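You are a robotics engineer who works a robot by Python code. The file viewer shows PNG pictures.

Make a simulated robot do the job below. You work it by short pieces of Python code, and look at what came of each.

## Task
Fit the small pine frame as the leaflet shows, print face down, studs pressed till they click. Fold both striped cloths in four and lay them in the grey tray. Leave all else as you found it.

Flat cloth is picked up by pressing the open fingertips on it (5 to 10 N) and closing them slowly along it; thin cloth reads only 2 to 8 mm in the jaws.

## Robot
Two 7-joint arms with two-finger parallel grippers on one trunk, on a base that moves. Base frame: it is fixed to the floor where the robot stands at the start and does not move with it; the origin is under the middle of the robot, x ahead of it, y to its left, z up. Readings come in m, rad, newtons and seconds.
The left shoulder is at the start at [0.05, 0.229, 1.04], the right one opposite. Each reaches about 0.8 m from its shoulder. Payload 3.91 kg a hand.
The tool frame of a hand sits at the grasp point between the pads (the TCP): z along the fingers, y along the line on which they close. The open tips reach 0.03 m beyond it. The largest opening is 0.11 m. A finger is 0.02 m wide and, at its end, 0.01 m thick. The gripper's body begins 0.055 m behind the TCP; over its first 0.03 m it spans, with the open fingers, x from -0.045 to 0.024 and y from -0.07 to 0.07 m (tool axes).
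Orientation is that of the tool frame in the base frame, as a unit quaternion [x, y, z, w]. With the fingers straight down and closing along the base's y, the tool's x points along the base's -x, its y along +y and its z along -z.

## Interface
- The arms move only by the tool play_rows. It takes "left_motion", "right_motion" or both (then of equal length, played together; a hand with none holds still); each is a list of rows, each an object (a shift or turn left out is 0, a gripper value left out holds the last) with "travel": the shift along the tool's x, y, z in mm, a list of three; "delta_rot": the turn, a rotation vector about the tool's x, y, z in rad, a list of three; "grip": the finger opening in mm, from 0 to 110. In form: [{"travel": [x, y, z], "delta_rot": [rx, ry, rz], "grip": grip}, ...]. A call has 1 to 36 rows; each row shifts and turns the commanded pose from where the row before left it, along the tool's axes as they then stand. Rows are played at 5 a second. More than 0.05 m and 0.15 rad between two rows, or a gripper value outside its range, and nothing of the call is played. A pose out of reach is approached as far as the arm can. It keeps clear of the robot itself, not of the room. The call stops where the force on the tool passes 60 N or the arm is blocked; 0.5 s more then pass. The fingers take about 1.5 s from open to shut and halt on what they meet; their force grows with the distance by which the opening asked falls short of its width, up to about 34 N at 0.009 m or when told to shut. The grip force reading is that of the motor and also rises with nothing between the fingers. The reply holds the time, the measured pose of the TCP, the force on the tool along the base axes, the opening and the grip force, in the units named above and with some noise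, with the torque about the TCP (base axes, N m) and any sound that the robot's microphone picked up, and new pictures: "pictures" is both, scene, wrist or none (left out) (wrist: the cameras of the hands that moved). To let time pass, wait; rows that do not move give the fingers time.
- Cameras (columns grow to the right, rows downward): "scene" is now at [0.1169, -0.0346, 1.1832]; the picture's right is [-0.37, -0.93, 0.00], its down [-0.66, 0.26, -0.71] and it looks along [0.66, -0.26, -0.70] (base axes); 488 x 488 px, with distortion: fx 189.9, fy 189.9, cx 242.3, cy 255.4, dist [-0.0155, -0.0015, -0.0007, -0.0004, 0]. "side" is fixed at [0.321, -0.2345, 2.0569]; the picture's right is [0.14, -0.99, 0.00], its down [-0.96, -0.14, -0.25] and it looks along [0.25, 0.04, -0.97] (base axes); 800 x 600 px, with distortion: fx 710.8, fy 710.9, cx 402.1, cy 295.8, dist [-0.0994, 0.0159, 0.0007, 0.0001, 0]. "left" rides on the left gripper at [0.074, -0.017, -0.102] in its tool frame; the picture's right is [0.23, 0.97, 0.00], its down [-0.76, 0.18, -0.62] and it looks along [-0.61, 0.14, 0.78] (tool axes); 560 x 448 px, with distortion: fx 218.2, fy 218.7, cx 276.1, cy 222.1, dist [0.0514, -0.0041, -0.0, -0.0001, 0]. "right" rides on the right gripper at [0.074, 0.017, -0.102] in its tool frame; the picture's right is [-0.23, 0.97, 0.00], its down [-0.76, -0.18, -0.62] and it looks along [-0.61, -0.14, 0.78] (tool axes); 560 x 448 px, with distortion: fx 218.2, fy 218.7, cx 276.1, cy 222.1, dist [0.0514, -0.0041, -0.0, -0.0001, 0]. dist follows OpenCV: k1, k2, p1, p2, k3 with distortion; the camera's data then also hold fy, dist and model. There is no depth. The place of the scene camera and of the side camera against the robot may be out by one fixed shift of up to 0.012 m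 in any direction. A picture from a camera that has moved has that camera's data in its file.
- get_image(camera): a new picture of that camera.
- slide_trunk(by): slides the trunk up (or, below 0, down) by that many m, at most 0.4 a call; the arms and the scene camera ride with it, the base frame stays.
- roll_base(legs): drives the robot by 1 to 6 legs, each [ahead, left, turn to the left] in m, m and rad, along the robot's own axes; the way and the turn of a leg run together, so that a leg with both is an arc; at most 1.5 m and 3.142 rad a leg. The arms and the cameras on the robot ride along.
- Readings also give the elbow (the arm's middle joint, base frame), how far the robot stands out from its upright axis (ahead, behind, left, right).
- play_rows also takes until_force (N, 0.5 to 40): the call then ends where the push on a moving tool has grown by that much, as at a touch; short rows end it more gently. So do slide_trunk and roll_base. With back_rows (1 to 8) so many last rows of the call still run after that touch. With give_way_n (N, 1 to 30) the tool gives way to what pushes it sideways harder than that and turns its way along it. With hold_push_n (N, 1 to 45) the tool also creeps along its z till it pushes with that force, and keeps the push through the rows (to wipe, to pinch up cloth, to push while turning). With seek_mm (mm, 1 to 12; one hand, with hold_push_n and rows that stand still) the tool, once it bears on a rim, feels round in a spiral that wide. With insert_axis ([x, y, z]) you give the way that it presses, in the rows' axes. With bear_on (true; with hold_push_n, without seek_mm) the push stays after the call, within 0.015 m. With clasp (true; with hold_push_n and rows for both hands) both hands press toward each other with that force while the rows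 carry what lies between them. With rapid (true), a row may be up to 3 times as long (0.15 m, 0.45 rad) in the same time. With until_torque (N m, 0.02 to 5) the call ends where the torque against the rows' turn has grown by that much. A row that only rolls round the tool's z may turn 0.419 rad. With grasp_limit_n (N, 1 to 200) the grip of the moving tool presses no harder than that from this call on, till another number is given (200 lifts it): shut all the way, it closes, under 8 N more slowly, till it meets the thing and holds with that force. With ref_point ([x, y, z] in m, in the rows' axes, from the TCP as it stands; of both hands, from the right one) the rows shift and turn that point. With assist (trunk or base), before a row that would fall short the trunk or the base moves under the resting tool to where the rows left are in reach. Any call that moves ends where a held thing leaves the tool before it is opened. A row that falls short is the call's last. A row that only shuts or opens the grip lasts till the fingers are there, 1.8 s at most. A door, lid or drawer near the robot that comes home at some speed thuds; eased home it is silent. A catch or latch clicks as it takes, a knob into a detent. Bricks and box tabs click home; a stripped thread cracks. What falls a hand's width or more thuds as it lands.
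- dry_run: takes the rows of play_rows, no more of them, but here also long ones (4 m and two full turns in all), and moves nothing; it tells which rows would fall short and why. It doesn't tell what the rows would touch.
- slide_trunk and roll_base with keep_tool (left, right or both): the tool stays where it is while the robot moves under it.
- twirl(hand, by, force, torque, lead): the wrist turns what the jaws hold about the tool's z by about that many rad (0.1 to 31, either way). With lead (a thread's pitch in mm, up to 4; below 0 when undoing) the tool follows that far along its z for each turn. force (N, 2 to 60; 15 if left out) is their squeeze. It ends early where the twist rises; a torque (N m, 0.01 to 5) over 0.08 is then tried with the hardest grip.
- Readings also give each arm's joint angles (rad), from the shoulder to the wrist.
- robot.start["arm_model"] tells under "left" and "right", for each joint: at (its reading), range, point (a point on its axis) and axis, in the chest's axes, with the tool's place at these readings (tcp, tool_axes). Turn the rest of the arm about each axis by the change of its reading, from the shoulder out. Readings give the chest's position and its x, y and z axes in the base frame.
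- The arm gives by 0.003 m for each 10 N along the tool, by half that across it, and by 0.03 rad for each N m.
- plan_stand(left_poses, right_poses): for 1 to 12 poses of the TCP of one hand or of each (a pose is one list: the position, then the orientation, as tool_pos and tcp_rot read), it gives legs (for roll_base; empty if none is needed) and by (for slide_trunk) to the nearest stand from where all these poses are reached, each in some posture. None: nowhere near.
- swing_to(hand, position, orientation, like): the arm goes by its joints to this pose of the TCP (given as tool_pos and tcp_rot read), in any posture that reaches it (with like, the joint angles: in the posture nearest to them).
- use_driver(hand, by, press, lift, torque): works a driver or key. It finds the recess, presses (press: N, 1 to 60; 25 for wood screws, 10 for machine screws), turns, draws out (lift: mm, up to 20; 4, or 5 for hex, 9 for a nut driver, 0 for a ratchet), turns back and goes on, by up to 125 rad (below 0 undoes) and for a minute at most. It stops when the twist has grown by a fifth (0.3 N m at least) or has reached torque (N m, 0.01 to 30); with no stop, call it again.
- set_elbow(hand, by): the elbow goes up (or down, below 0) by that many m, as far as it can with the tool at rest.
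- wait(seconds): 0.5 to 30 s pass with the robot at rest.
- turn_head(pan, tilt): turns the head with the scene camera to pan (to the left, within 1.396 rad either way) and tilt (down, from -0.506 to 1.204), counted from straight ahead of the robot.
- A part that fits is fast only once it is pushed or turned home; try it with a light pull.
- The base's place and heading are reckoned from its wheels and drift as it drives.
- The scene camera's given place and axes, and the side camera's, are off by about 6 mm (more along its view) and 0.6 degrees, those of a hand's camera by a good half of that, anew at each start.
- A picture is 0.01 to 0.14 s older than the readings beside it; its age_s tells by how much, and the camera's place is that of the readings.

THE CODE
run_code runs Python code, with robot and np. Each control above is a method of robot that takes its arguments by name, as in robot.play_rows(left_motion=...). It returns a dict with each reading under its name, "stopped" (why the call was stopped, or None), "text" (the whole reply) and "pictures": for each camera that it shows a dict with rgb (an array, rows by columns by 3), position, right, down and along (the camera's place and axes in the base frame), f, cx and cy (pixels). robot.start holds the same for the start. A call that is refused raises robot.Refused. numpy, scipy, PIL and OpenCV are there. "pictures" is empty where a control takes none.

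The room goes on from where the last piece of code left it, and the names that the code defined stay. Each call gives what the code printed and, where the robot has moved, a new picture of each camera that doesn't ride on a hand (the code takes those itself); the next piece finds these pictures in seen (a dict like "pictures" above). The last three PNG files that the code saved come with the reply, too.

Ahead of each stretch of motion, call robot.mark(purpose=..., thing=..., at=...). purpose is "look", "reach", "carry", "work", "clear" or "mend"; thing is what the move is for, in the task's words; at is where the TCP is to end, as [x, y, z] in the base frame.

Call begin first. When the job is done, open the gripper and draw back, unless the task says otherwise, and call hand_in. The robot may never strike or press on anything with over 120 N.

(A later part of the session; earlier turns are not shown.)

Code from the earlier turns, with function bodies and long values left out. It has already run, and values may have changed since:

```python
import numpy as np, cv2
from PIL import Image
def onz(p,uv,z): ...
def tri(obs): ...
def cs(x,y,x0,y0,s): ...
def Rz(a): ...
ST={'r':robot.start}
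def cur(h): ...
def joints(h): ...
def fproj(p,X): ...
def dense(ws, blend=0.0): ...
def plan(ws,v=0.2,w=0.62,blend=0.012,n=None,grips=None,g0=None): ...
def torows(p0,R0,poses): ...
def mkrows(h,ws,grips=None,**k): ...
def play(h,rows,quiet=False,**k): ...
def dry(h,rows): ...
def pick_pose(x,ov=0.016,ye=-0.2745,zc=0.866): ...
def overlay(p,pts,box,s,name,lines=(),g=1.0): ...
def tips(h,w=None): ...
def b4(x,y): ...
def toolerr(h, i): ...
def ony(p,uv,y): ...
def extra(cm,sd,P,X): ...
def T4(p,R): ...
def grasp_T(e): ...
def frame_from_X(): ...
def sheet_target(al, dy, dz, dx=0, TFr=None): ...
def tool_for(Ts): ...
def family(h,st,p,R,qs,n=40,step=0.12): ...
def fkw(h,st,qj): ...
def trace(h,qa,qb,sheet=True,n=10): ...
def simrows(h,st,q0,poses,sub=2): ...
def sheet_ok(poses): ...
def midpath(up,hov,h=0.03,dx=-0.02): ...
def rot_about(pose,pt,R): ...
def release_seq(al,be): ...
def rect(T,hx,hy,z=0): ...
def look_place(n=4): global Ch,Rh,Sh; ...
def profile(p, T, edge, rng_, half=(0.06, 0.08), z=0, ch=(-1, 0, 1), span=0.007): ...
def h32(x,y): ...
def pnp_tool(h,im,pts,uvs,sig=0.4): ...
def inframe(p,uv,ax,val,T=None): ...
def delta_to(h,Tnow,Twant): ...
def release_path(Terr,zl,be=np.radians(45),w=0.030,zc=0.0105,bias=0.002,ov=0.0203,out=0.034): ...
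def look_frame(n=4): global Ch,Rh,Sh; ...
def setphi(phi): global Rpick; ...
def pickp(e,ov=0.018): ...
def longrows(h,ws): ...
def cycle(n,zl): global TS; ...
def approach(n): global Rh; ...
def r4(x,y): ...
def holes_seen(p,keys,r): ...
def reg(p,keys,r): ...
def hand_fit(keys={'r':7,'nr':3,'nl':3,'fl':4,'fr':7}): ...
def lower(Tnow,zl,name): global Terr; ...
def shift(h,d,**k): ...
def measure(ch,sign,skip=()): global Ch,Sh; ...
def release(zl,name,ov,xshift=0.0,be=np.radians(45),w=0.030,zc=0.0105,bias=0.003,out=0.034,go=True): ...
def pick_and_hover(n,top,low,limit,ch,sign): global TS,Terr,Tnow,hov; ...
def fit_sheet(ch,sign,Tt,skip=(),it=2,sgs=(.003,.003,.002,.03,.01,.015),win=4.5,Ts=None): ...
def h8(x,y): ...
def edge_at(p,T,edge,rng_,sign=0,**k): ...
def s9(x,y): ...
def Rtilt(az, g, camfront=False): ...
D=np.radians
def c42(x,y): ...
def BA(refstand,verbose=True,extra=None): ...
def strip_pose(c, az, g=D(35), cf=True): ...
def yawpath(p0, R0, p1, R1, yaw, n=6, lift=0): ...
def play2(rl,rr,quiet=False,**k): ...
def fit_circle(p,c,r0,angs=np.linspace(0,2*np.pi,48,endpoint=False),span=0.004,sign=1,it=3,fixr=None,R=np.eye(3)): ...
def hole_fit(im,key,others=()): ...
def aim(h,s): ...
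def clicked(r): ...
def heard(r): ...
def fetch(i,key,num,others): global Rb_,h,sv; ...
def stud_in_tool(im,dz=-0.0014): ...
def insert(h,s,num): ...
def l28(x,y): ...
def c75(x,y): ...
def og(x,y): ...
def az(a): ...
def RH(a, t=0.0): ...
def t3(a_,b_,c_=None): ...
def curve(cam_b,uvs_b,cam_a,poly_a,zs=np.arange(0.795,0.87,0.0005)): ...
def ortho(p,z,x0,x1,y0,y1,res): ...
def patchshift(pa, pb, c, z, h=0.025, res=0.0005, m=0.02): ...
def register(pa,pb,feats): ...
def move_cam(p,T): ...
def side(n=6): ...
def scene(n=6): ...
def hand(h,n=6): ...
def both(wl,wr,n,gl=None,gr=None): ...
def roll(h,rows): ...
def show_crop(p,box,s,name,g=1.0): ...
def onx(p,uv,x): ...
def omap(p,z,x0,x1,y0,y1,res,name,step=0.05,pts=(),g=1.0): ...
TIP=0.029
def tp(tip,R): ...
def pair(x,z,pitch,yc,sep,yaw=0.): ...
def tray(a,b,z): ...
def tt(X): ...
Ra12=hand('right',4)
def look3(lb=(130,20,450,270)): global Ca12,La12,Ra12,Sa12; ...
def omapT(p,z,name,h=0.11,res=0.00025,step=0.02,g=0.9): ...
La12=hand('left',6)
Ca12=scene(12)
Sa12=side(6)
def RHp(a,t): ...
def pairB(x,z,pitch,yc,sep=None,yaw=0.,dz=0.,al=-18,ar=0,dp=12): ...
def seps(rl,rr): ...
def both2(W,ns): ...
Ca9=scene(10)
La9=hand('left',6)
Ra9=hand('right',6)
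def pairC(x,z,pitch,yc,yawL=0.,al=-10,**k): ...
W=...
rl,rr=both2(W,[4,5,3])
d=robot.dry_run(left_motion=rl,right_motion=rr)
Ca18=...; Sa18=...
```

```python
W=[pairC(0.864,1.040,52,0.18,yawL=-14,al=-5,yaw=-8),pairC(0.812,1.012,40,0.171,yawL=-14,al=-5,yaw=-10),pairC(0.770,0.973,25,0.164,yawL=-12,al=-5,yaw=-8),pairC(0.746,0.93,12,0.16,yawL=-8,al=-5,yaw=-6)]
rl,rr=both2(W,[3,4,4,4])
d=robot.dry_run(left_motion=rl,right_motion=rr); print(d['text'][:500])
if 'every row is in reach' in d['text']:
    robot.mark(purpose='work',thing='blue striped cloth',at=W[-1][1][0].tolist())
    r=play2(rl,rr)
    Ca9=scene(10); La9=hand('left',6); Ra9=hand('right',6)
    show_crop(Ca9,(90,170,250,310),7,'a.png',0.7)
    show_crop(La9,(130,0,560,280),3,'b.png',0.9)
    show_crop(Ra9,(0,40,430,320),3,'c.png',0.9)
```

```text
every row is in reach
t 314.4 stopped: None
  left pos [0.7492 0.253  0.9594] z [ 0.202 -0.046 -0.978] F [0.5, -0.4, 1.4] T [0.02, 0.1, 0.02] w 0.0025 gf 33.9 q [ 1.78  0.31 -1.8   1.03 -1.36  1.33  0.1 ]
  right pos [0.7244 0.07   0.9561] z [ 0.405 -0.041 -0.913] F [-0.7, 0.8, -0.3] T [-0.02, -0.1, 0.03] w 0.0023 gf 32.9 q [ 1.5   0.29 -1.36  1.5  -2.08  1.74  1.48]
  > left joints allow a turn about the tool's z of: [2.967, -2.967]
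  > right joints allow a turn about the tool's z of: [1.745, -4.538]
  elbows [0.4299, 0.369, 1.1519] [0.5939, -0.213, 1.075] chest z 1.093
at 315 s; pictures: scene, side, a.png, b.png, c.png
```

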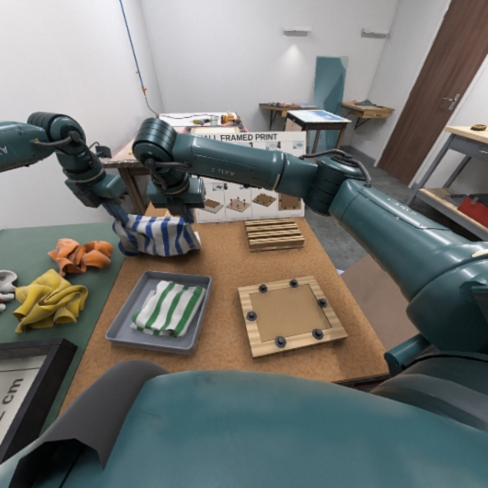

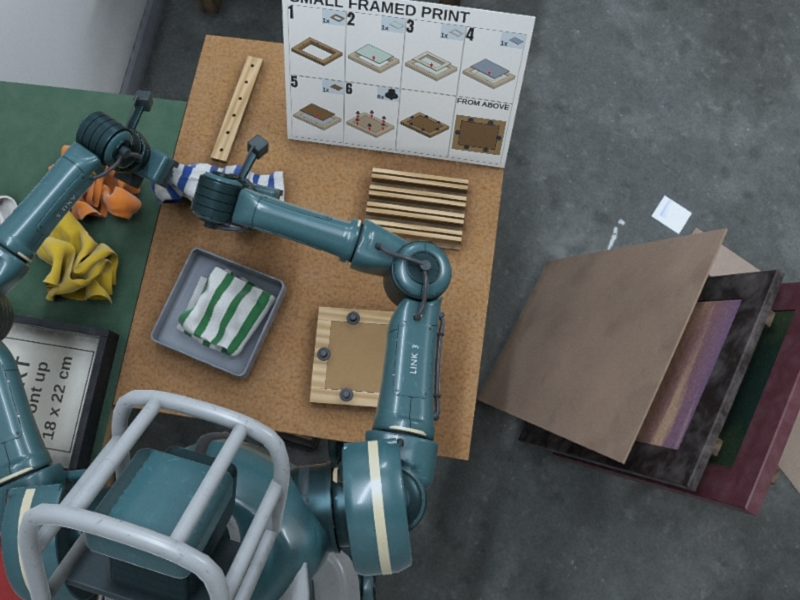

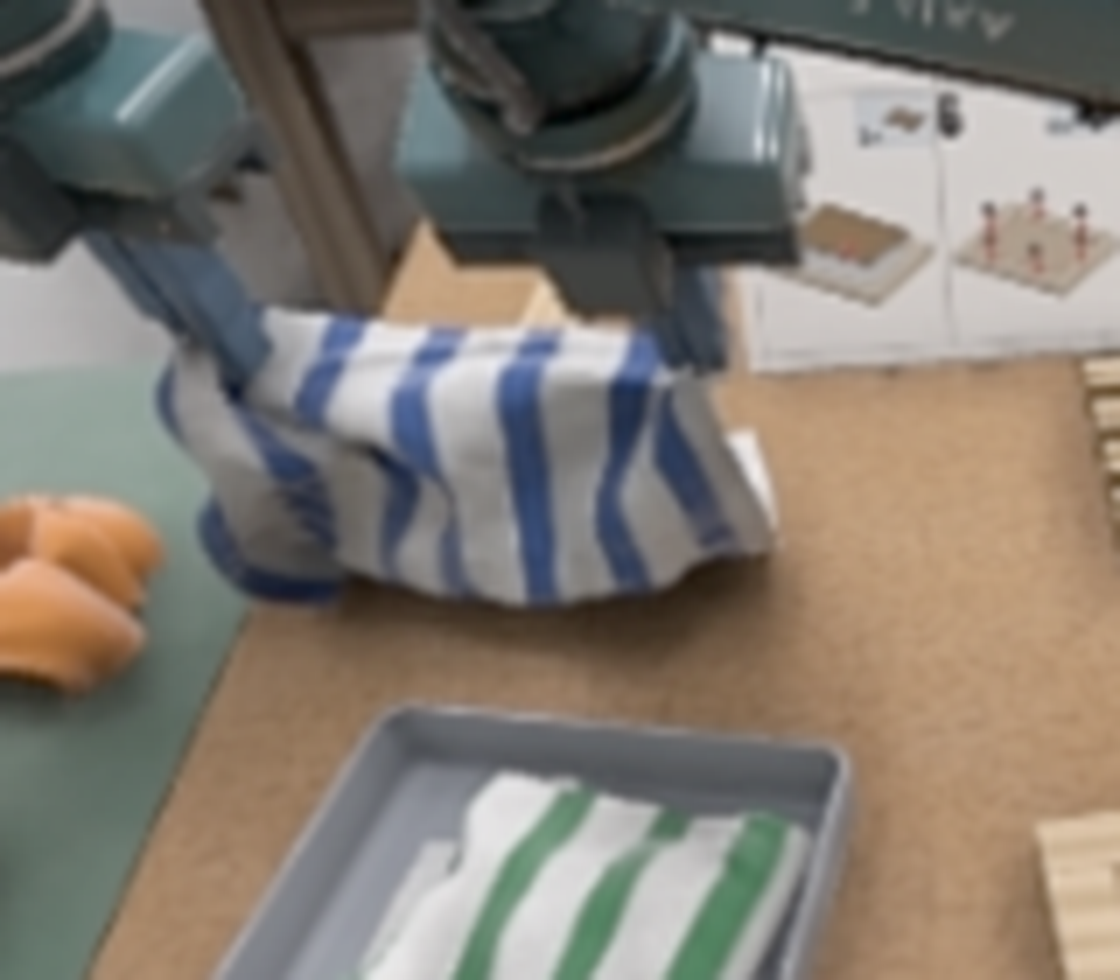

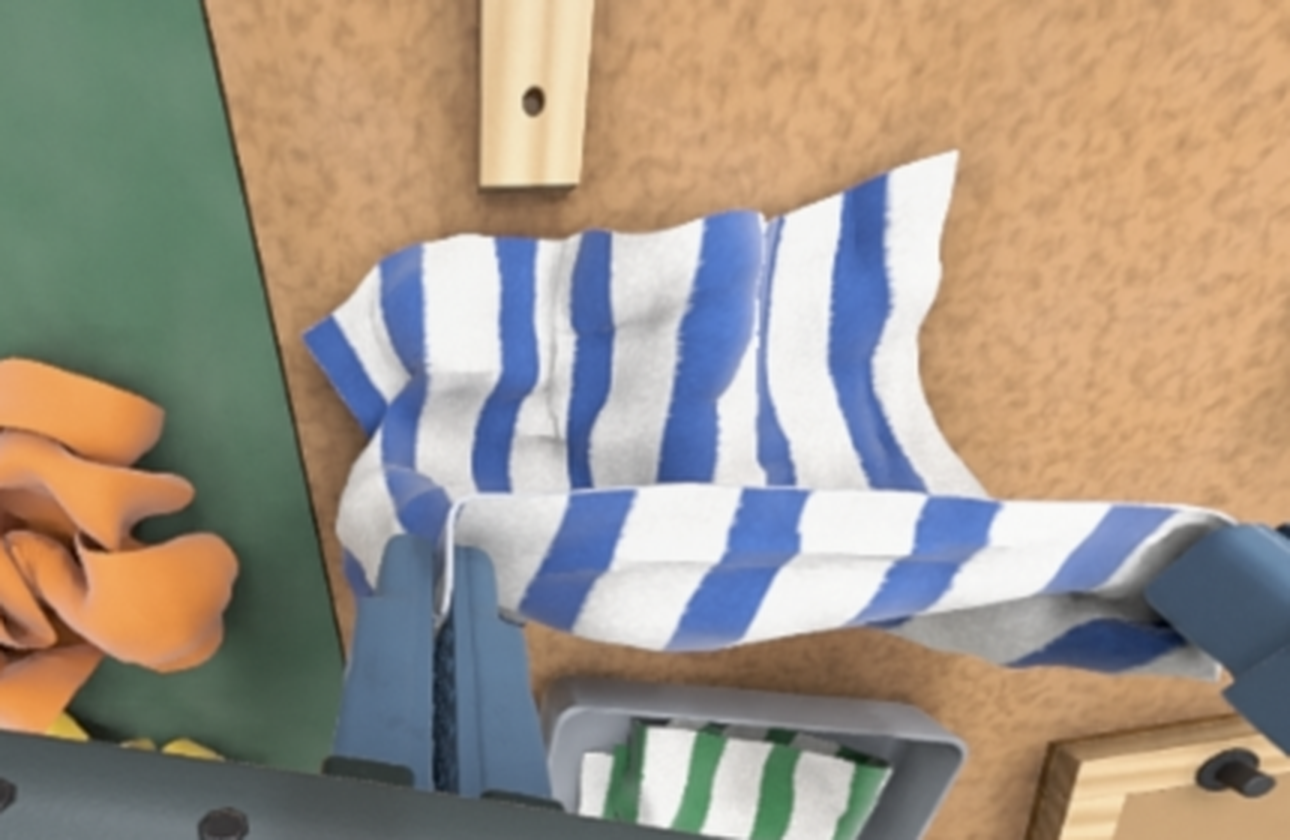

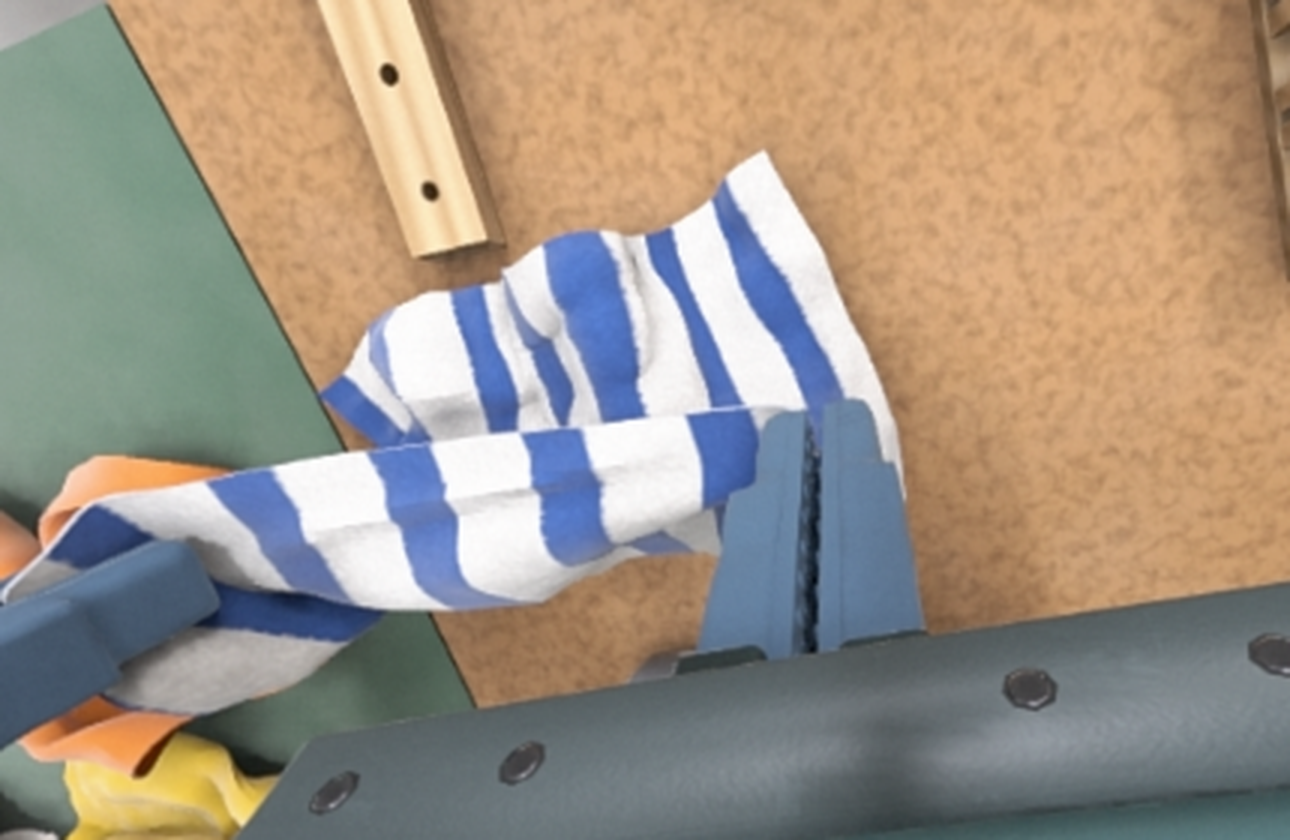

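```python
G={}
for n,l_,r_ in [('D',(303,335),(320,398)),('7',(332,313),(345,374)),('6a',(380,262),(372,325)),('6b',(422,243),(392,310)),('5a',(495,236),(450,290)),('5b',(537,238),(483,286)),('4b',(612,231),(503,270)),('3a',(705,217),(543,242)),('3b',(757,211),(600,231)),('2b',(785,215),(672,227)),('1a',(843,192),(712,199)),('1b',(888,173),(725,180)),('E',(958,150),(765,150))]:
    p,e=tri([(La9,cs(*l_,130,0,3)),(Ra9,cs(*r_,0,40,3))]); G[n]=p; print(n,np.round(p,4),np.round(e,1))
omap(La9,0.802,0.66,0.88,0.0,0.34,0.0003,'a.png',step=0.02)
omap(Ra9,0.802,0.66,0.88,0.0,0.34,0.0003,'b.png',step=0.02)
show_crop(Ca9,(100,200,215,270),11,'c.png',0.65)
```

```text
D [0.8104 0.2897 0.8044] [0.3 0.3]
7 [0.8168 0.2782 0.7992] [0.9 0.9]
6a [0.8311 0.2579 0.7974] [1.6 1.6]
6b [0.8333 0.2426 0.8027] [0.5 0.5]
5a [0.833  0.2166 0.8003] [1.1 1.1]
5b [0.8303 0.2021 0.8008] [0.8 0.8]
4b [0.8272 0.1811 0.821 ] [0.7 0.7]
3a [0.8263 0.1562 0.8346] [1.2 1.2]
3b [0.8259 0.1375 0.8269] [0.9 0.9]
2b [0.8255 0.1173 0.8029] [1. 1.]
1a [0.8294 0.0985 0.8027] [1.3 1.3]
1b [0.8313 0.09   0.8116] [1. 1.]
E [0.8338 0.0721 0.8159] [1.3 1.3]
at 315 s; pictures: a.png, b.png, c.png
```

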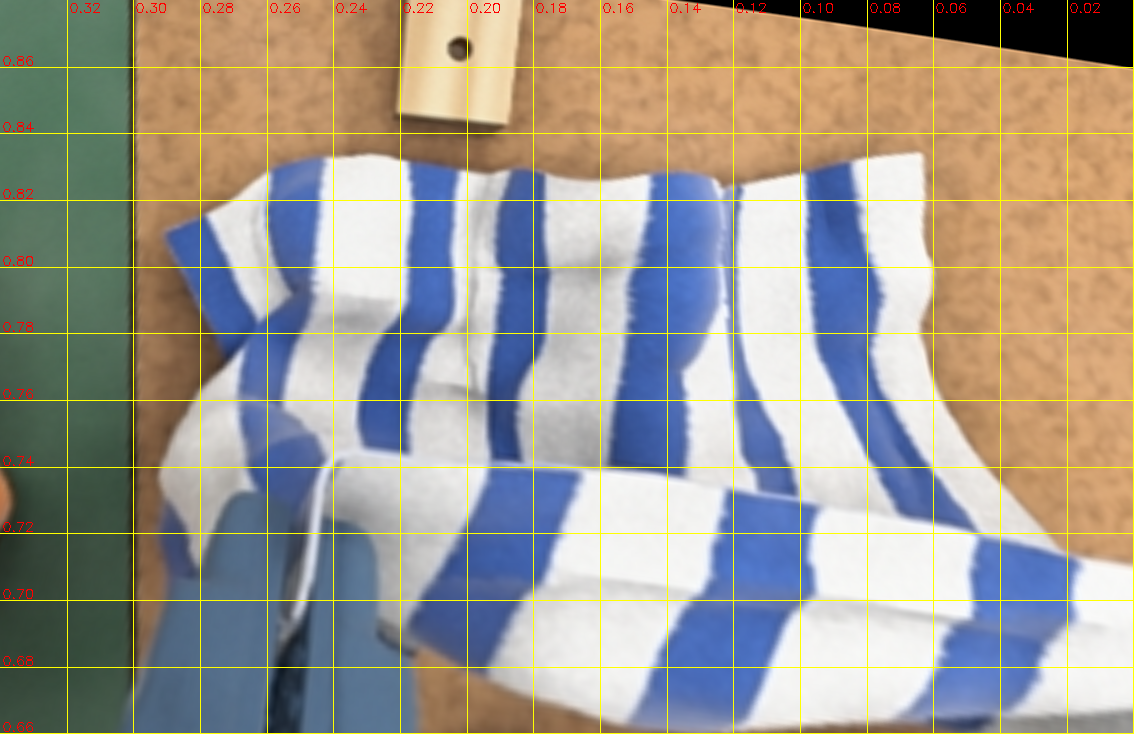

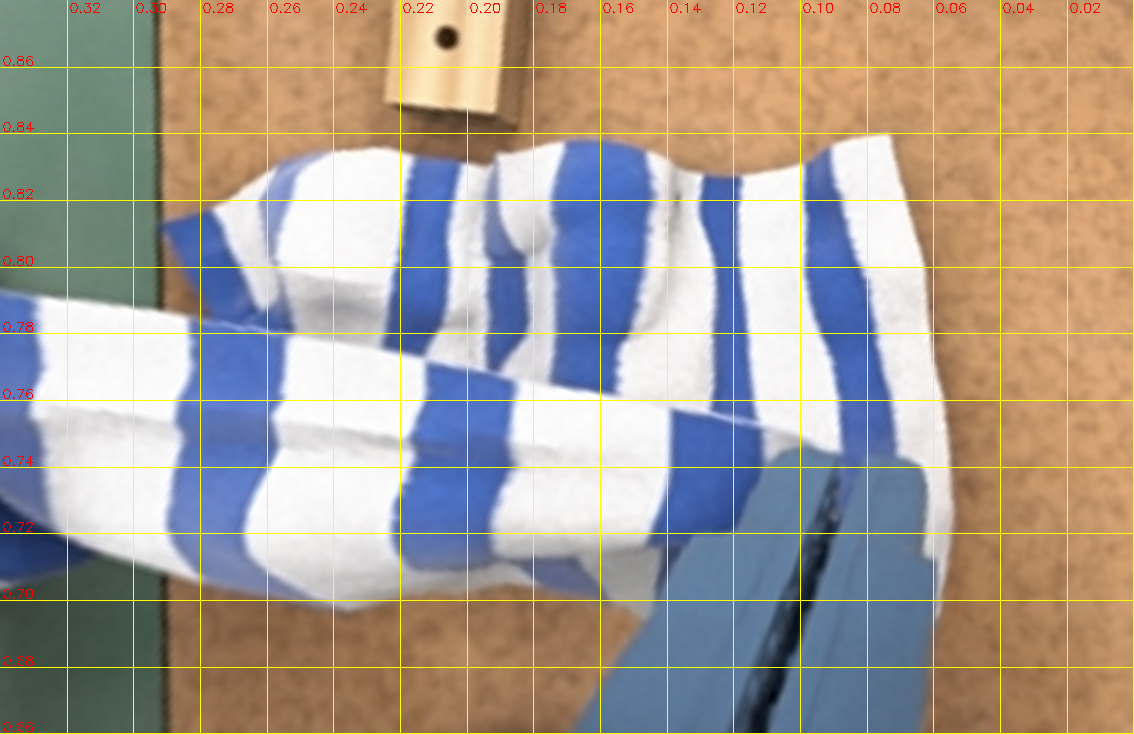

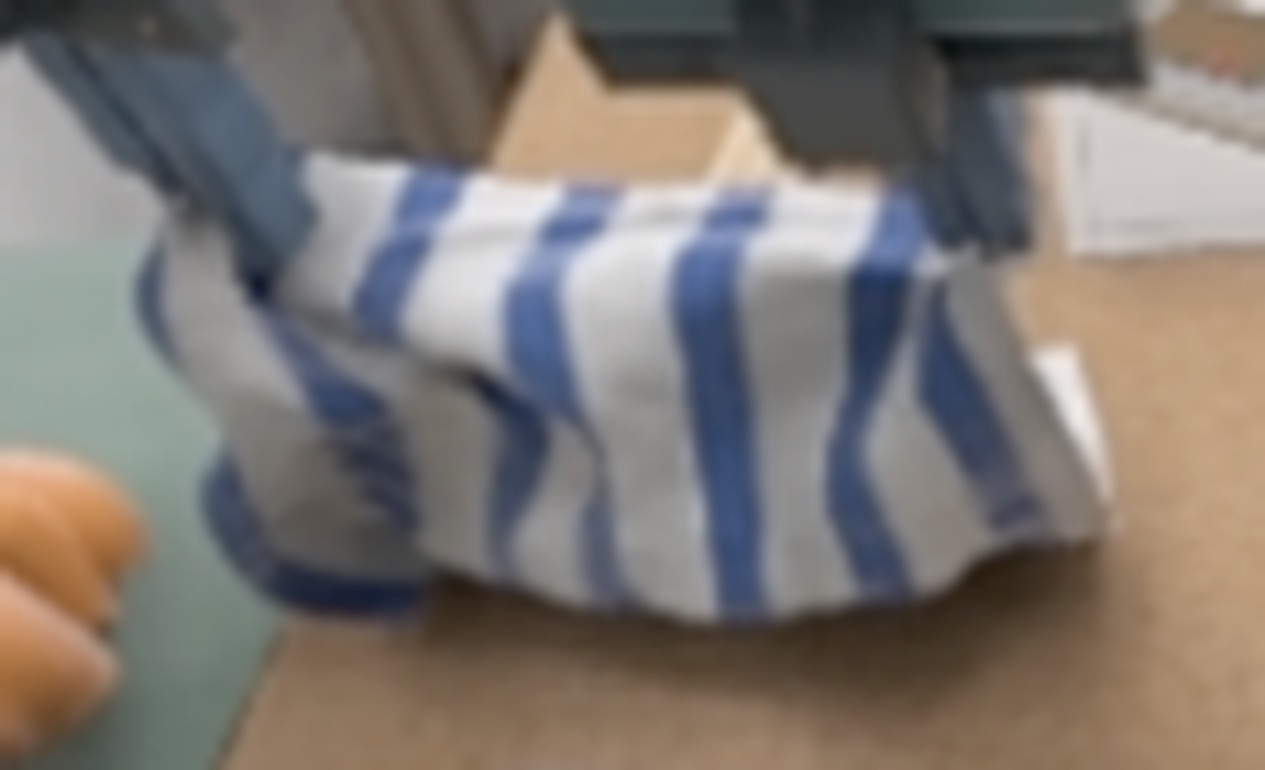

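```python
look3()
show_crop(Ra12,(0,0,560,448),2,'d.png',0.9)
show_crop(La12,(0,0,560,448),2,'c.png',0.9)
omap(Sa12,0.801,0.62,0.92,-0.02,0.38,0.0005,'b.png')
print(cur('left'),cur('right'))
```

```text
(array([0.7492, 0.253 , 0.9594]), array([[ 0.924 , -0.3248,  0.202 ],
       [-0.3223, -0.9455, -0.0461],
       [ 0.2059, -0.0225, -0.9783]])) (array([0.7244, 0.07  , 0.9561]), array([[ 0.9083, -0.1038,  0.4052],
       [-0.0954, -0.9946, -0.0407],
       [ 0.4073, -0.0017, -0.9133]]))
at 315 s; pictures: d.png, c.png, b.png
```

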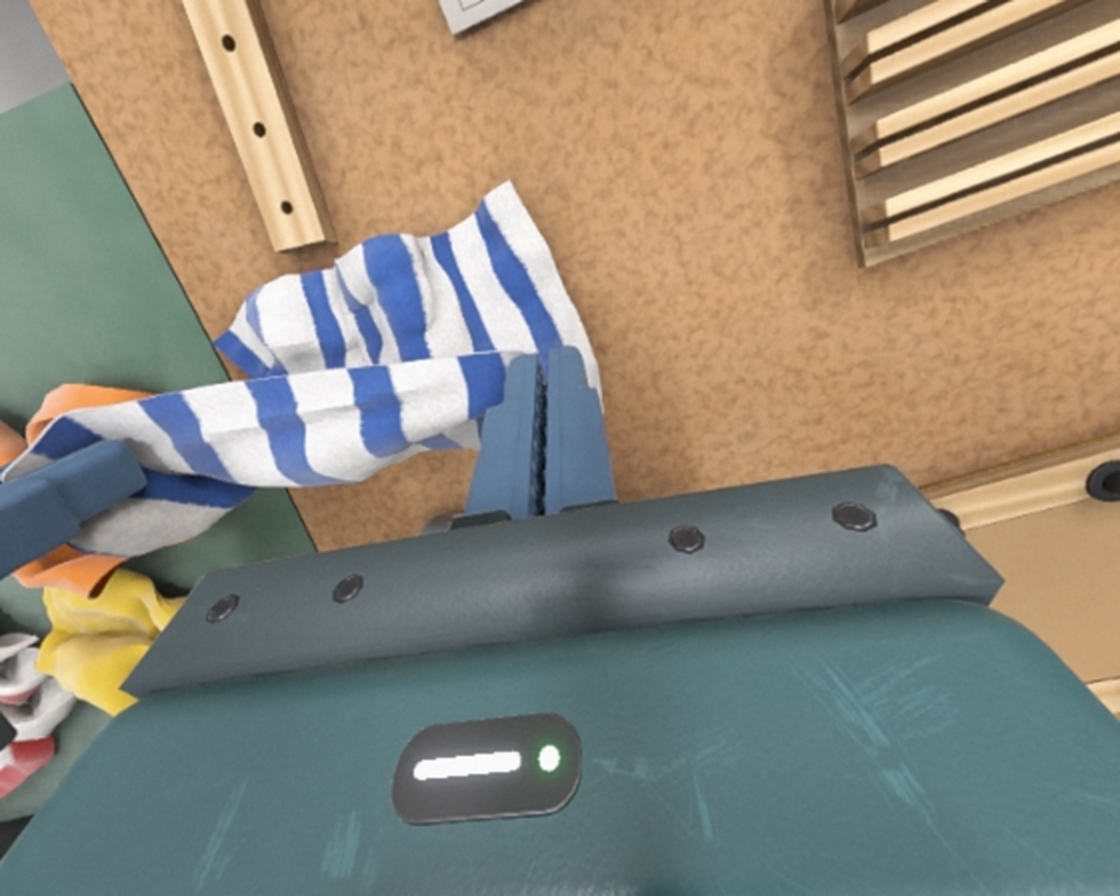

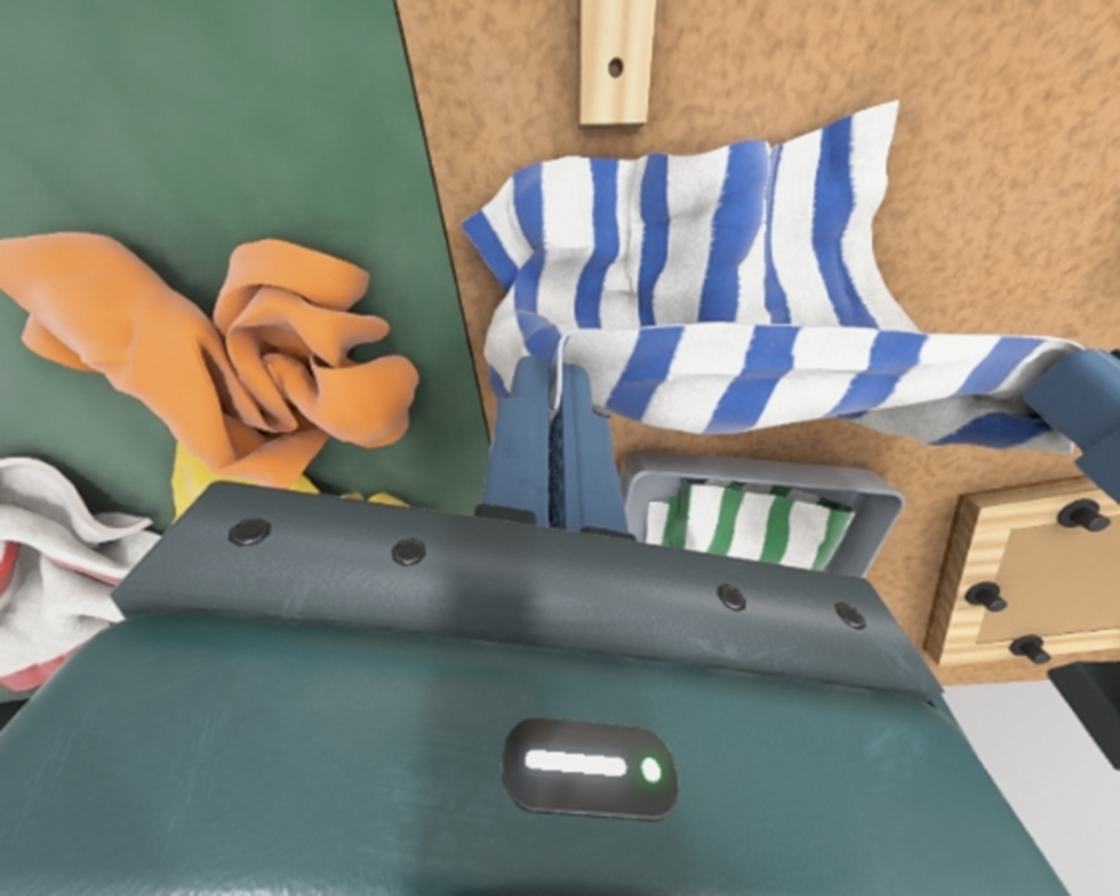

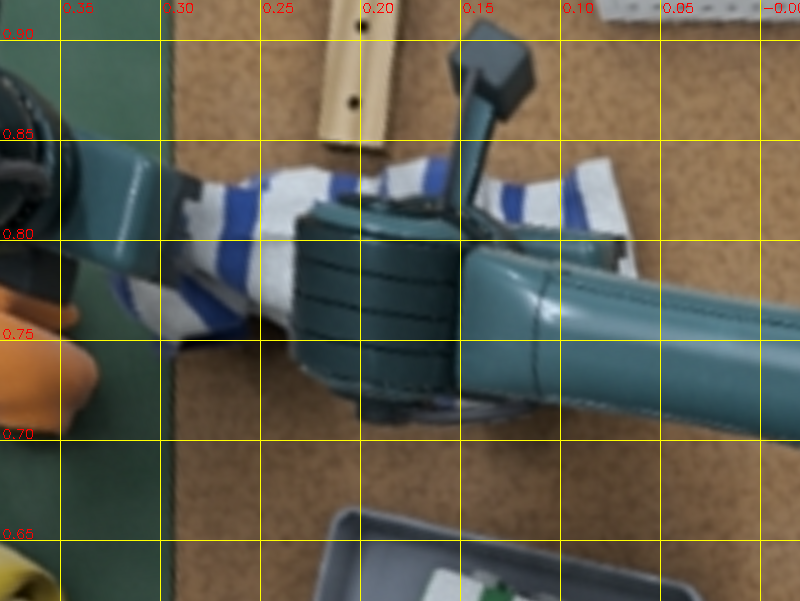

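```python
show_crop(Ca12,(60,170,260,370),6,'a.png',0.75)
show_crop(La12,(200,30,480,240),4.5,'c.png',0.9)
show_crop(Ra12,(0,70,330,310),4,'d.png',0.9)
```

```text
at 315 s; pictures: a.png, c.png, d.png
```

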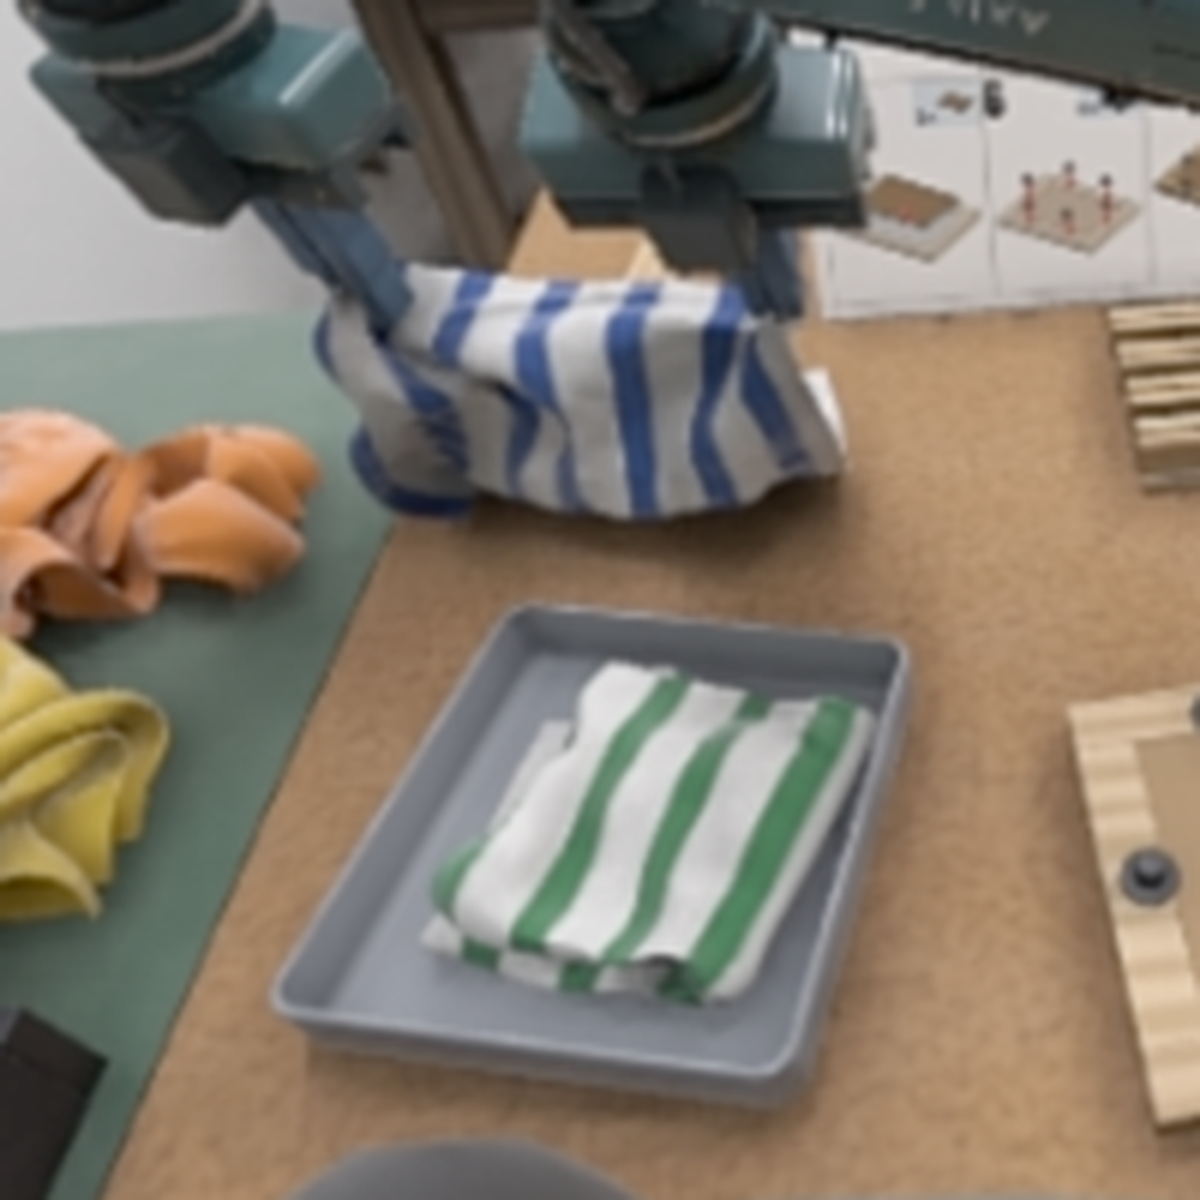

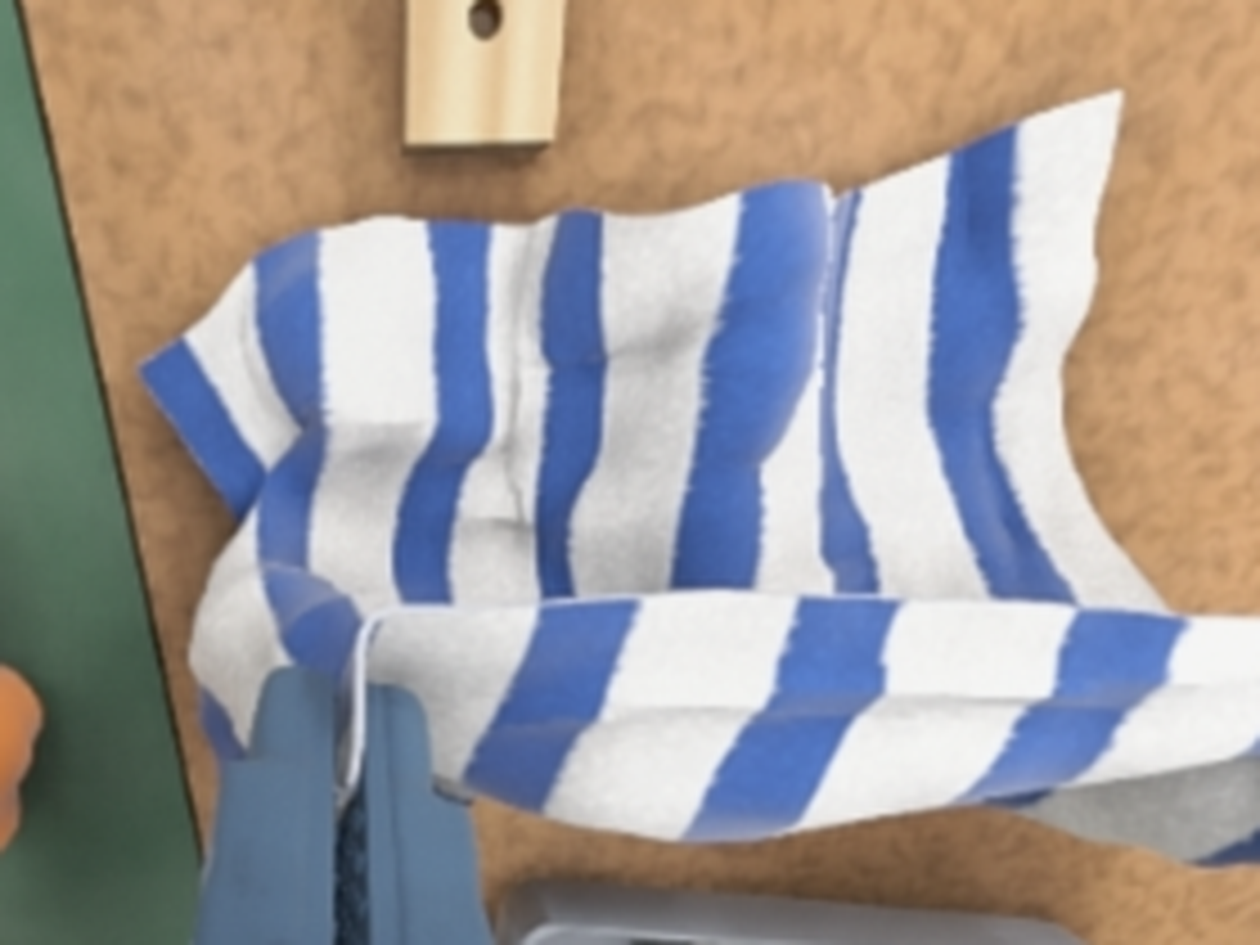

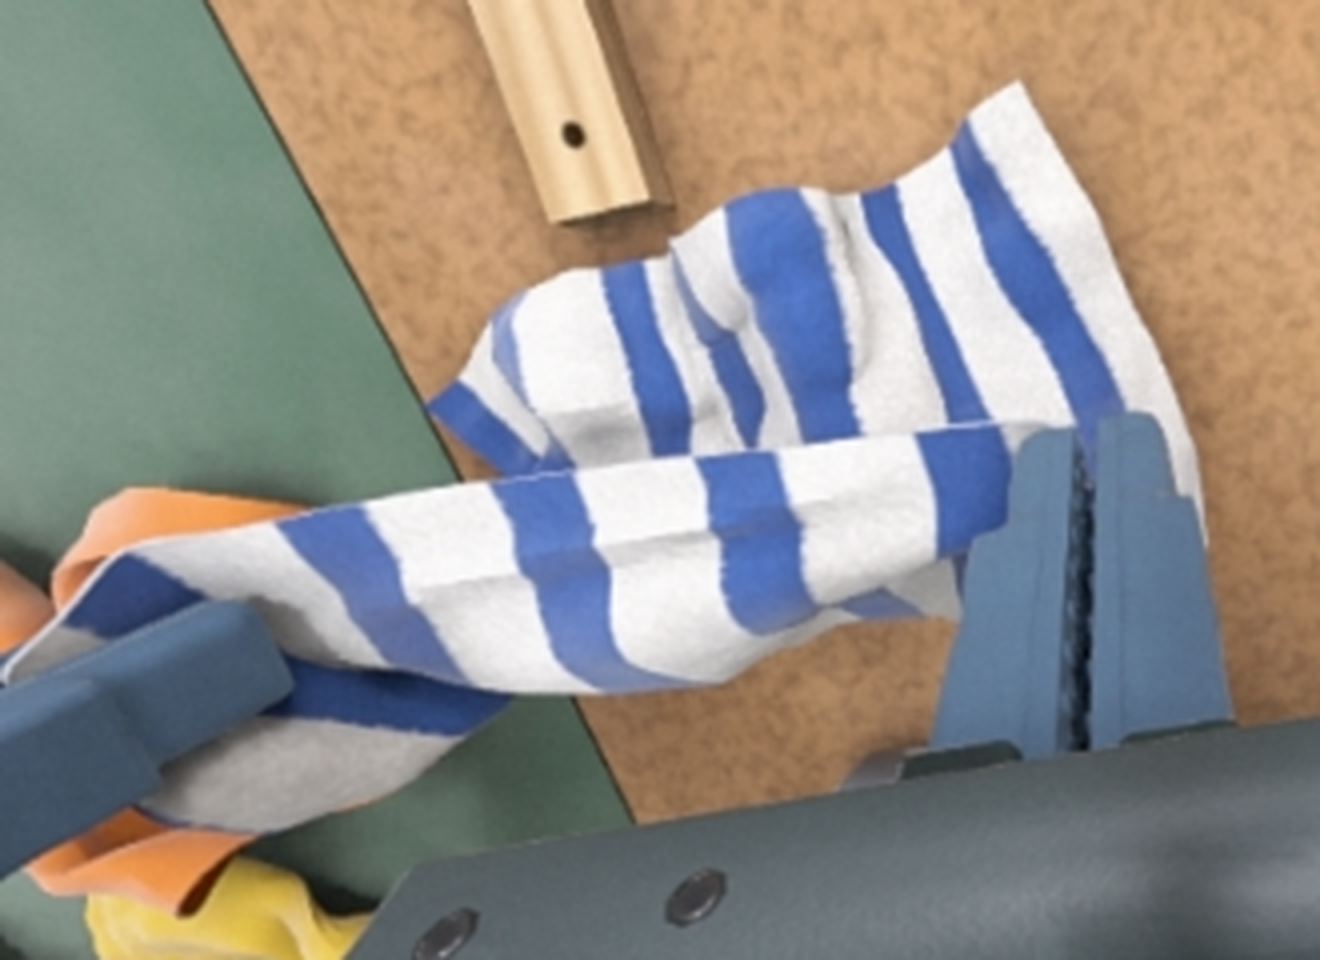

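```python
C=lambda x,y:(Ca12,cs(x,y,60,170,6)); L=lambda x,y:(La12,cs(x,y,200,30,4.5)); Rr=lambda x,y:(Ra12,cs(x,y,0,70,4))
for nm,(x,y) in dict(redge=(842,470),s1=(795,468),s2=(718,503),s3=(640,518),s4=(572,508),s5=(515,492),hem1=(440,515),hem2=(352,455),E=(825,370)).items():
    print(nm,[np.round(onz(*C(x,y),z),3) for z in (0.802,0.82,0.84)])
print('E',tri([L(1120,90),Rr(1020,80)]))
print('D',tri([L(140,368),Rr(428,405)]))
for nm,(x,y) in dict(e1=(1095,270),e2=(1063,370),e3=(1075,470),e4=(1120,545),e5=(1168,608),l1=(235,515),l2=(190,650),l3=(205,730)).items():
    print(nm,[np.round(onz(*L(x,y),z),3) for z in (0.802,0.815,0.83)])
for nm,(x,y) in dict(e1=(1095,210),e2=(1140,330),e3=(1185,440),e4=(1205,540)).items():
    print('R',nm,[np.round(onz(*Rr(x,y),z),3) for z in (0.802,0.815,0.83)])
```

```text
redge [array([0.766, 0.061, 0.802]), array([0.746, 0.058, 0.82 ]), array([0.724, 0.054, 0.84 ])]
s1 [array([0.771, 0.087, 0.802]), array([0.75 , 0.082, 0.82 ]), array([0.728, 0.077, 0.84 ])]
s2 [array([0.748, 0.125, 0.802]), array([0.728, 0.119, 0.82 ]), array([0.707, 0.112, 0.84 ])]
s3 [array([0.741, 0.165, 0.802]), array([0.722, 0.157, 0.82 ]), array([0.701, 0.148, 0.84 ])]
s4 [array([0.753, 0.201, 0.802]), array([0.733, 0.192, 0.82 ]), array([0.711, 0.181, 0.84 ])]
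s5 [array([0.768, 0.234, 0.802]), array([0.748, 0.223, 0.82 ]), array([0.726, 0.211, 0.84 ])]
hem1 [array([0.755, 0.269, 0.802]), array([0.735, 0.257, 0.82 ]), array([0.714, 0.243, 0.84 ])]
hem2 [array([0.809, 0.331, 0.802]), array([0.787, 0.316, 0.82 ]), array([0.763, 0.3  , 0.84 ])]
E [array([0.856, 0.075, 0.802]), array([0.833, 0.071, 0.82 ]), array([0.806, 0.066, 0.84 ])]
E (array([0.834 , 0.0722, 0.8154]), [np.float64(1.3), np.float64(1.3)])
D (array([0.8113, 0.2895, 0.8034]), [np.float64(1.3), np.float64(1.3)])
e1 [array([0.8  , 0.061, 0.802]), array([0.801, 0.07 , 0.815]), array([0.801, 0.08 , 0.83 ])]
e2 [array([0.78 , 0.063, 0.802]), array([0.781, 0.072, 0.815]), array([0.782, 0.082, 0.83 ])]
e3 [array([0.756, 0.055, 0.802]), array([0.758, 0.064, 0.815]), array([0.761, 0.075, 0.83 ])]
e4 [array([0.735, 0.039, 0.802]), array([0.738, 0.049, 0.815]), array([0.742, 0.06 , 0.83 ])]
e5 [array([0.716, 0.022, 0.802]), array([0.72 , 0.033, 0.815]), array([0.725, 0.045, 0.83 ])]
l1 [array([0.774, 0.273, 0.802]), array([0.775, 0.272, 0.815]), array([0.777, 0.27 , 0.83 ])]
l2 [array([0.74 , 0.291, 0.802]), array([0.743, 0.289, 0.815]), array([0.747, 0.287, 0.83 ])]
l3 [array([0.717, 0.292, 0.802]), array([0.721, 0.289, 0.815]), array([0.726, 0.287, 0.83 ])]
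R e1 [array([0.801, 0.063, 0.802]), array([0.799, 0.062, 0.815]), array([0.796, 0.062, 0.83 ])]
R e2 [array([0.765, 0.06 , 0.802]), array([0.764, 0.06 , 0.815]), array([0.763, 0.059, 0.83 ])]
R e3 [array([0.729, 0.056, 0.802]), array([0.73 , 0.056, 0.815]), array([0.731, 0.056, 0.83 ])]
R e4 [array([0.697, 0.059, 0.802]), array([0.699, 0.059, 0.815]), array([0.702, 0.058, 0.83 ])]
at 315 s; pictures: none, as the robot has not moved
```

```python
W=[pairC(0.770,0.885,14,0.173,yawL=-5,al=-5,yaw=-1),pairC(0.797,0.842,18,0.184,yawL=-5,al=-5,yaw=3),pairC(0.810,0.816,20,0.188,yawL=-5,al=-5,yaw=5)]
rl,rr=both2(W,[3,3,3])
d=robot.dry_run(left_motion=rl,right_motion=rr); print(d['text'])
for w in W: print([np.round(p+TIP*R[:,2],3) for p,R in w])
print(ST['r']['left_elbow'],ST['r']['right_elbow'],joints('left'),joints('right'))
```

```text
every row is in reach
[array([0.772, 0.264, 0.885]), array([0.768, 0.082, 0.885])]
[array([0.792, 0.275, 0.842]), array([0.802, 0.093, 0.842])]
[array([0.802, 0.279, 0.816]), array([0.818, 0.097, 0.816])]
[0.4299, 0.369, 1.1519] [0.5939, -0.213, 1.075] [ 1.782  0.311 -1.805  1.031 -1.356  1.328  0.101] [ 1.497  0.29  -1.356  1.499 -2.082  1.735  1.484]
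at 315 s; pictures: scene, side
```

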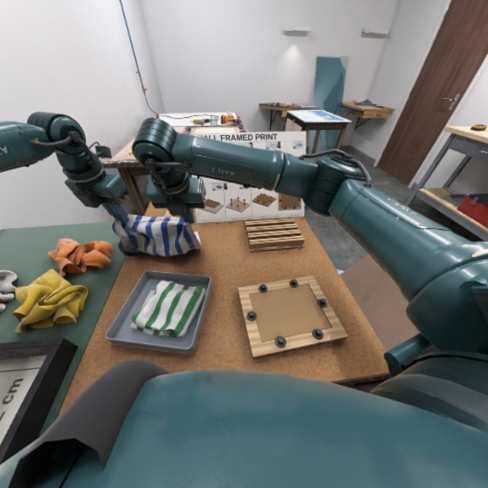

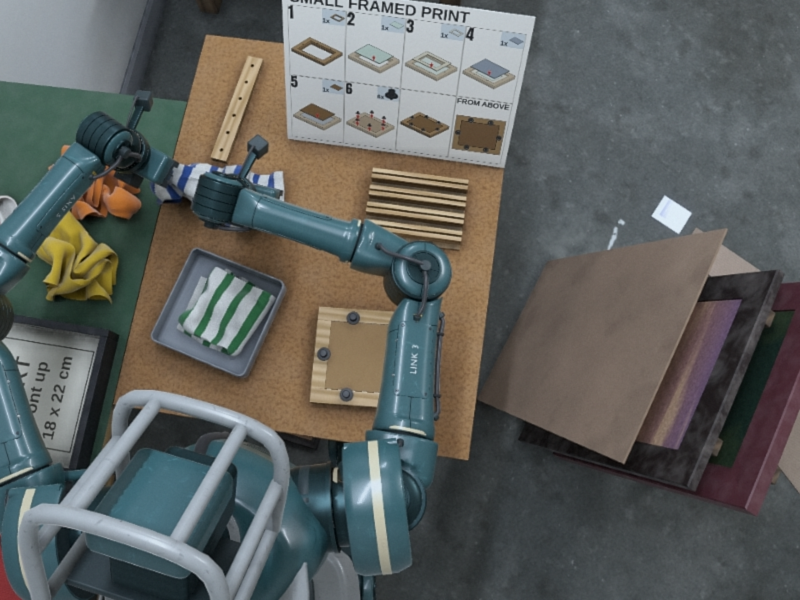

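```python
robot.mark(purpose='work',thing='blue striped cloth',at=[float(v) for v in W[2][0][0]])
rl,rr=both2(W[:2],[3,4])
r=play2(rl,rr)
look3((150,30,480,260))
show_crop(Ra12,(0,40,360,310),3.5,'b.png',0.9)
```

```text
t 316.5 stopped: None
  left pos [0.7837 0.2756 0.8691] z [ 0.31  -0.015 -0.951] F [-0.4, -0.6, 1.6] T [0.05, 0.02, -0.01] w 0.0025 gf 34.0 q [ 1.62  0.28 -1.86  0.91 -1.47  1.08  0.26]
  right pos [0.7879 0.0918 0.8671] z [ 0.5    0.024 -0.866] F [-0.4, 0.6, -0.5] T [-0.04, -0.07, -0.05] w 0.0023 gf 32.3 q [ 1.38  0.23 -1.47  1.25 -2.26  1.4   1.28]
  > left joints allow a turn about the tool's z of: [3.142, -2.793]
  > right joints allow a turn about the tool's z of: [2.094, -4.363]
  elbows [0.44, 0.3611, 1.1021] [0.588, -0.1942, 1.037] chest z 1.093
at 317 s; pictures: scene, side, a.png, c.png, b.png
```

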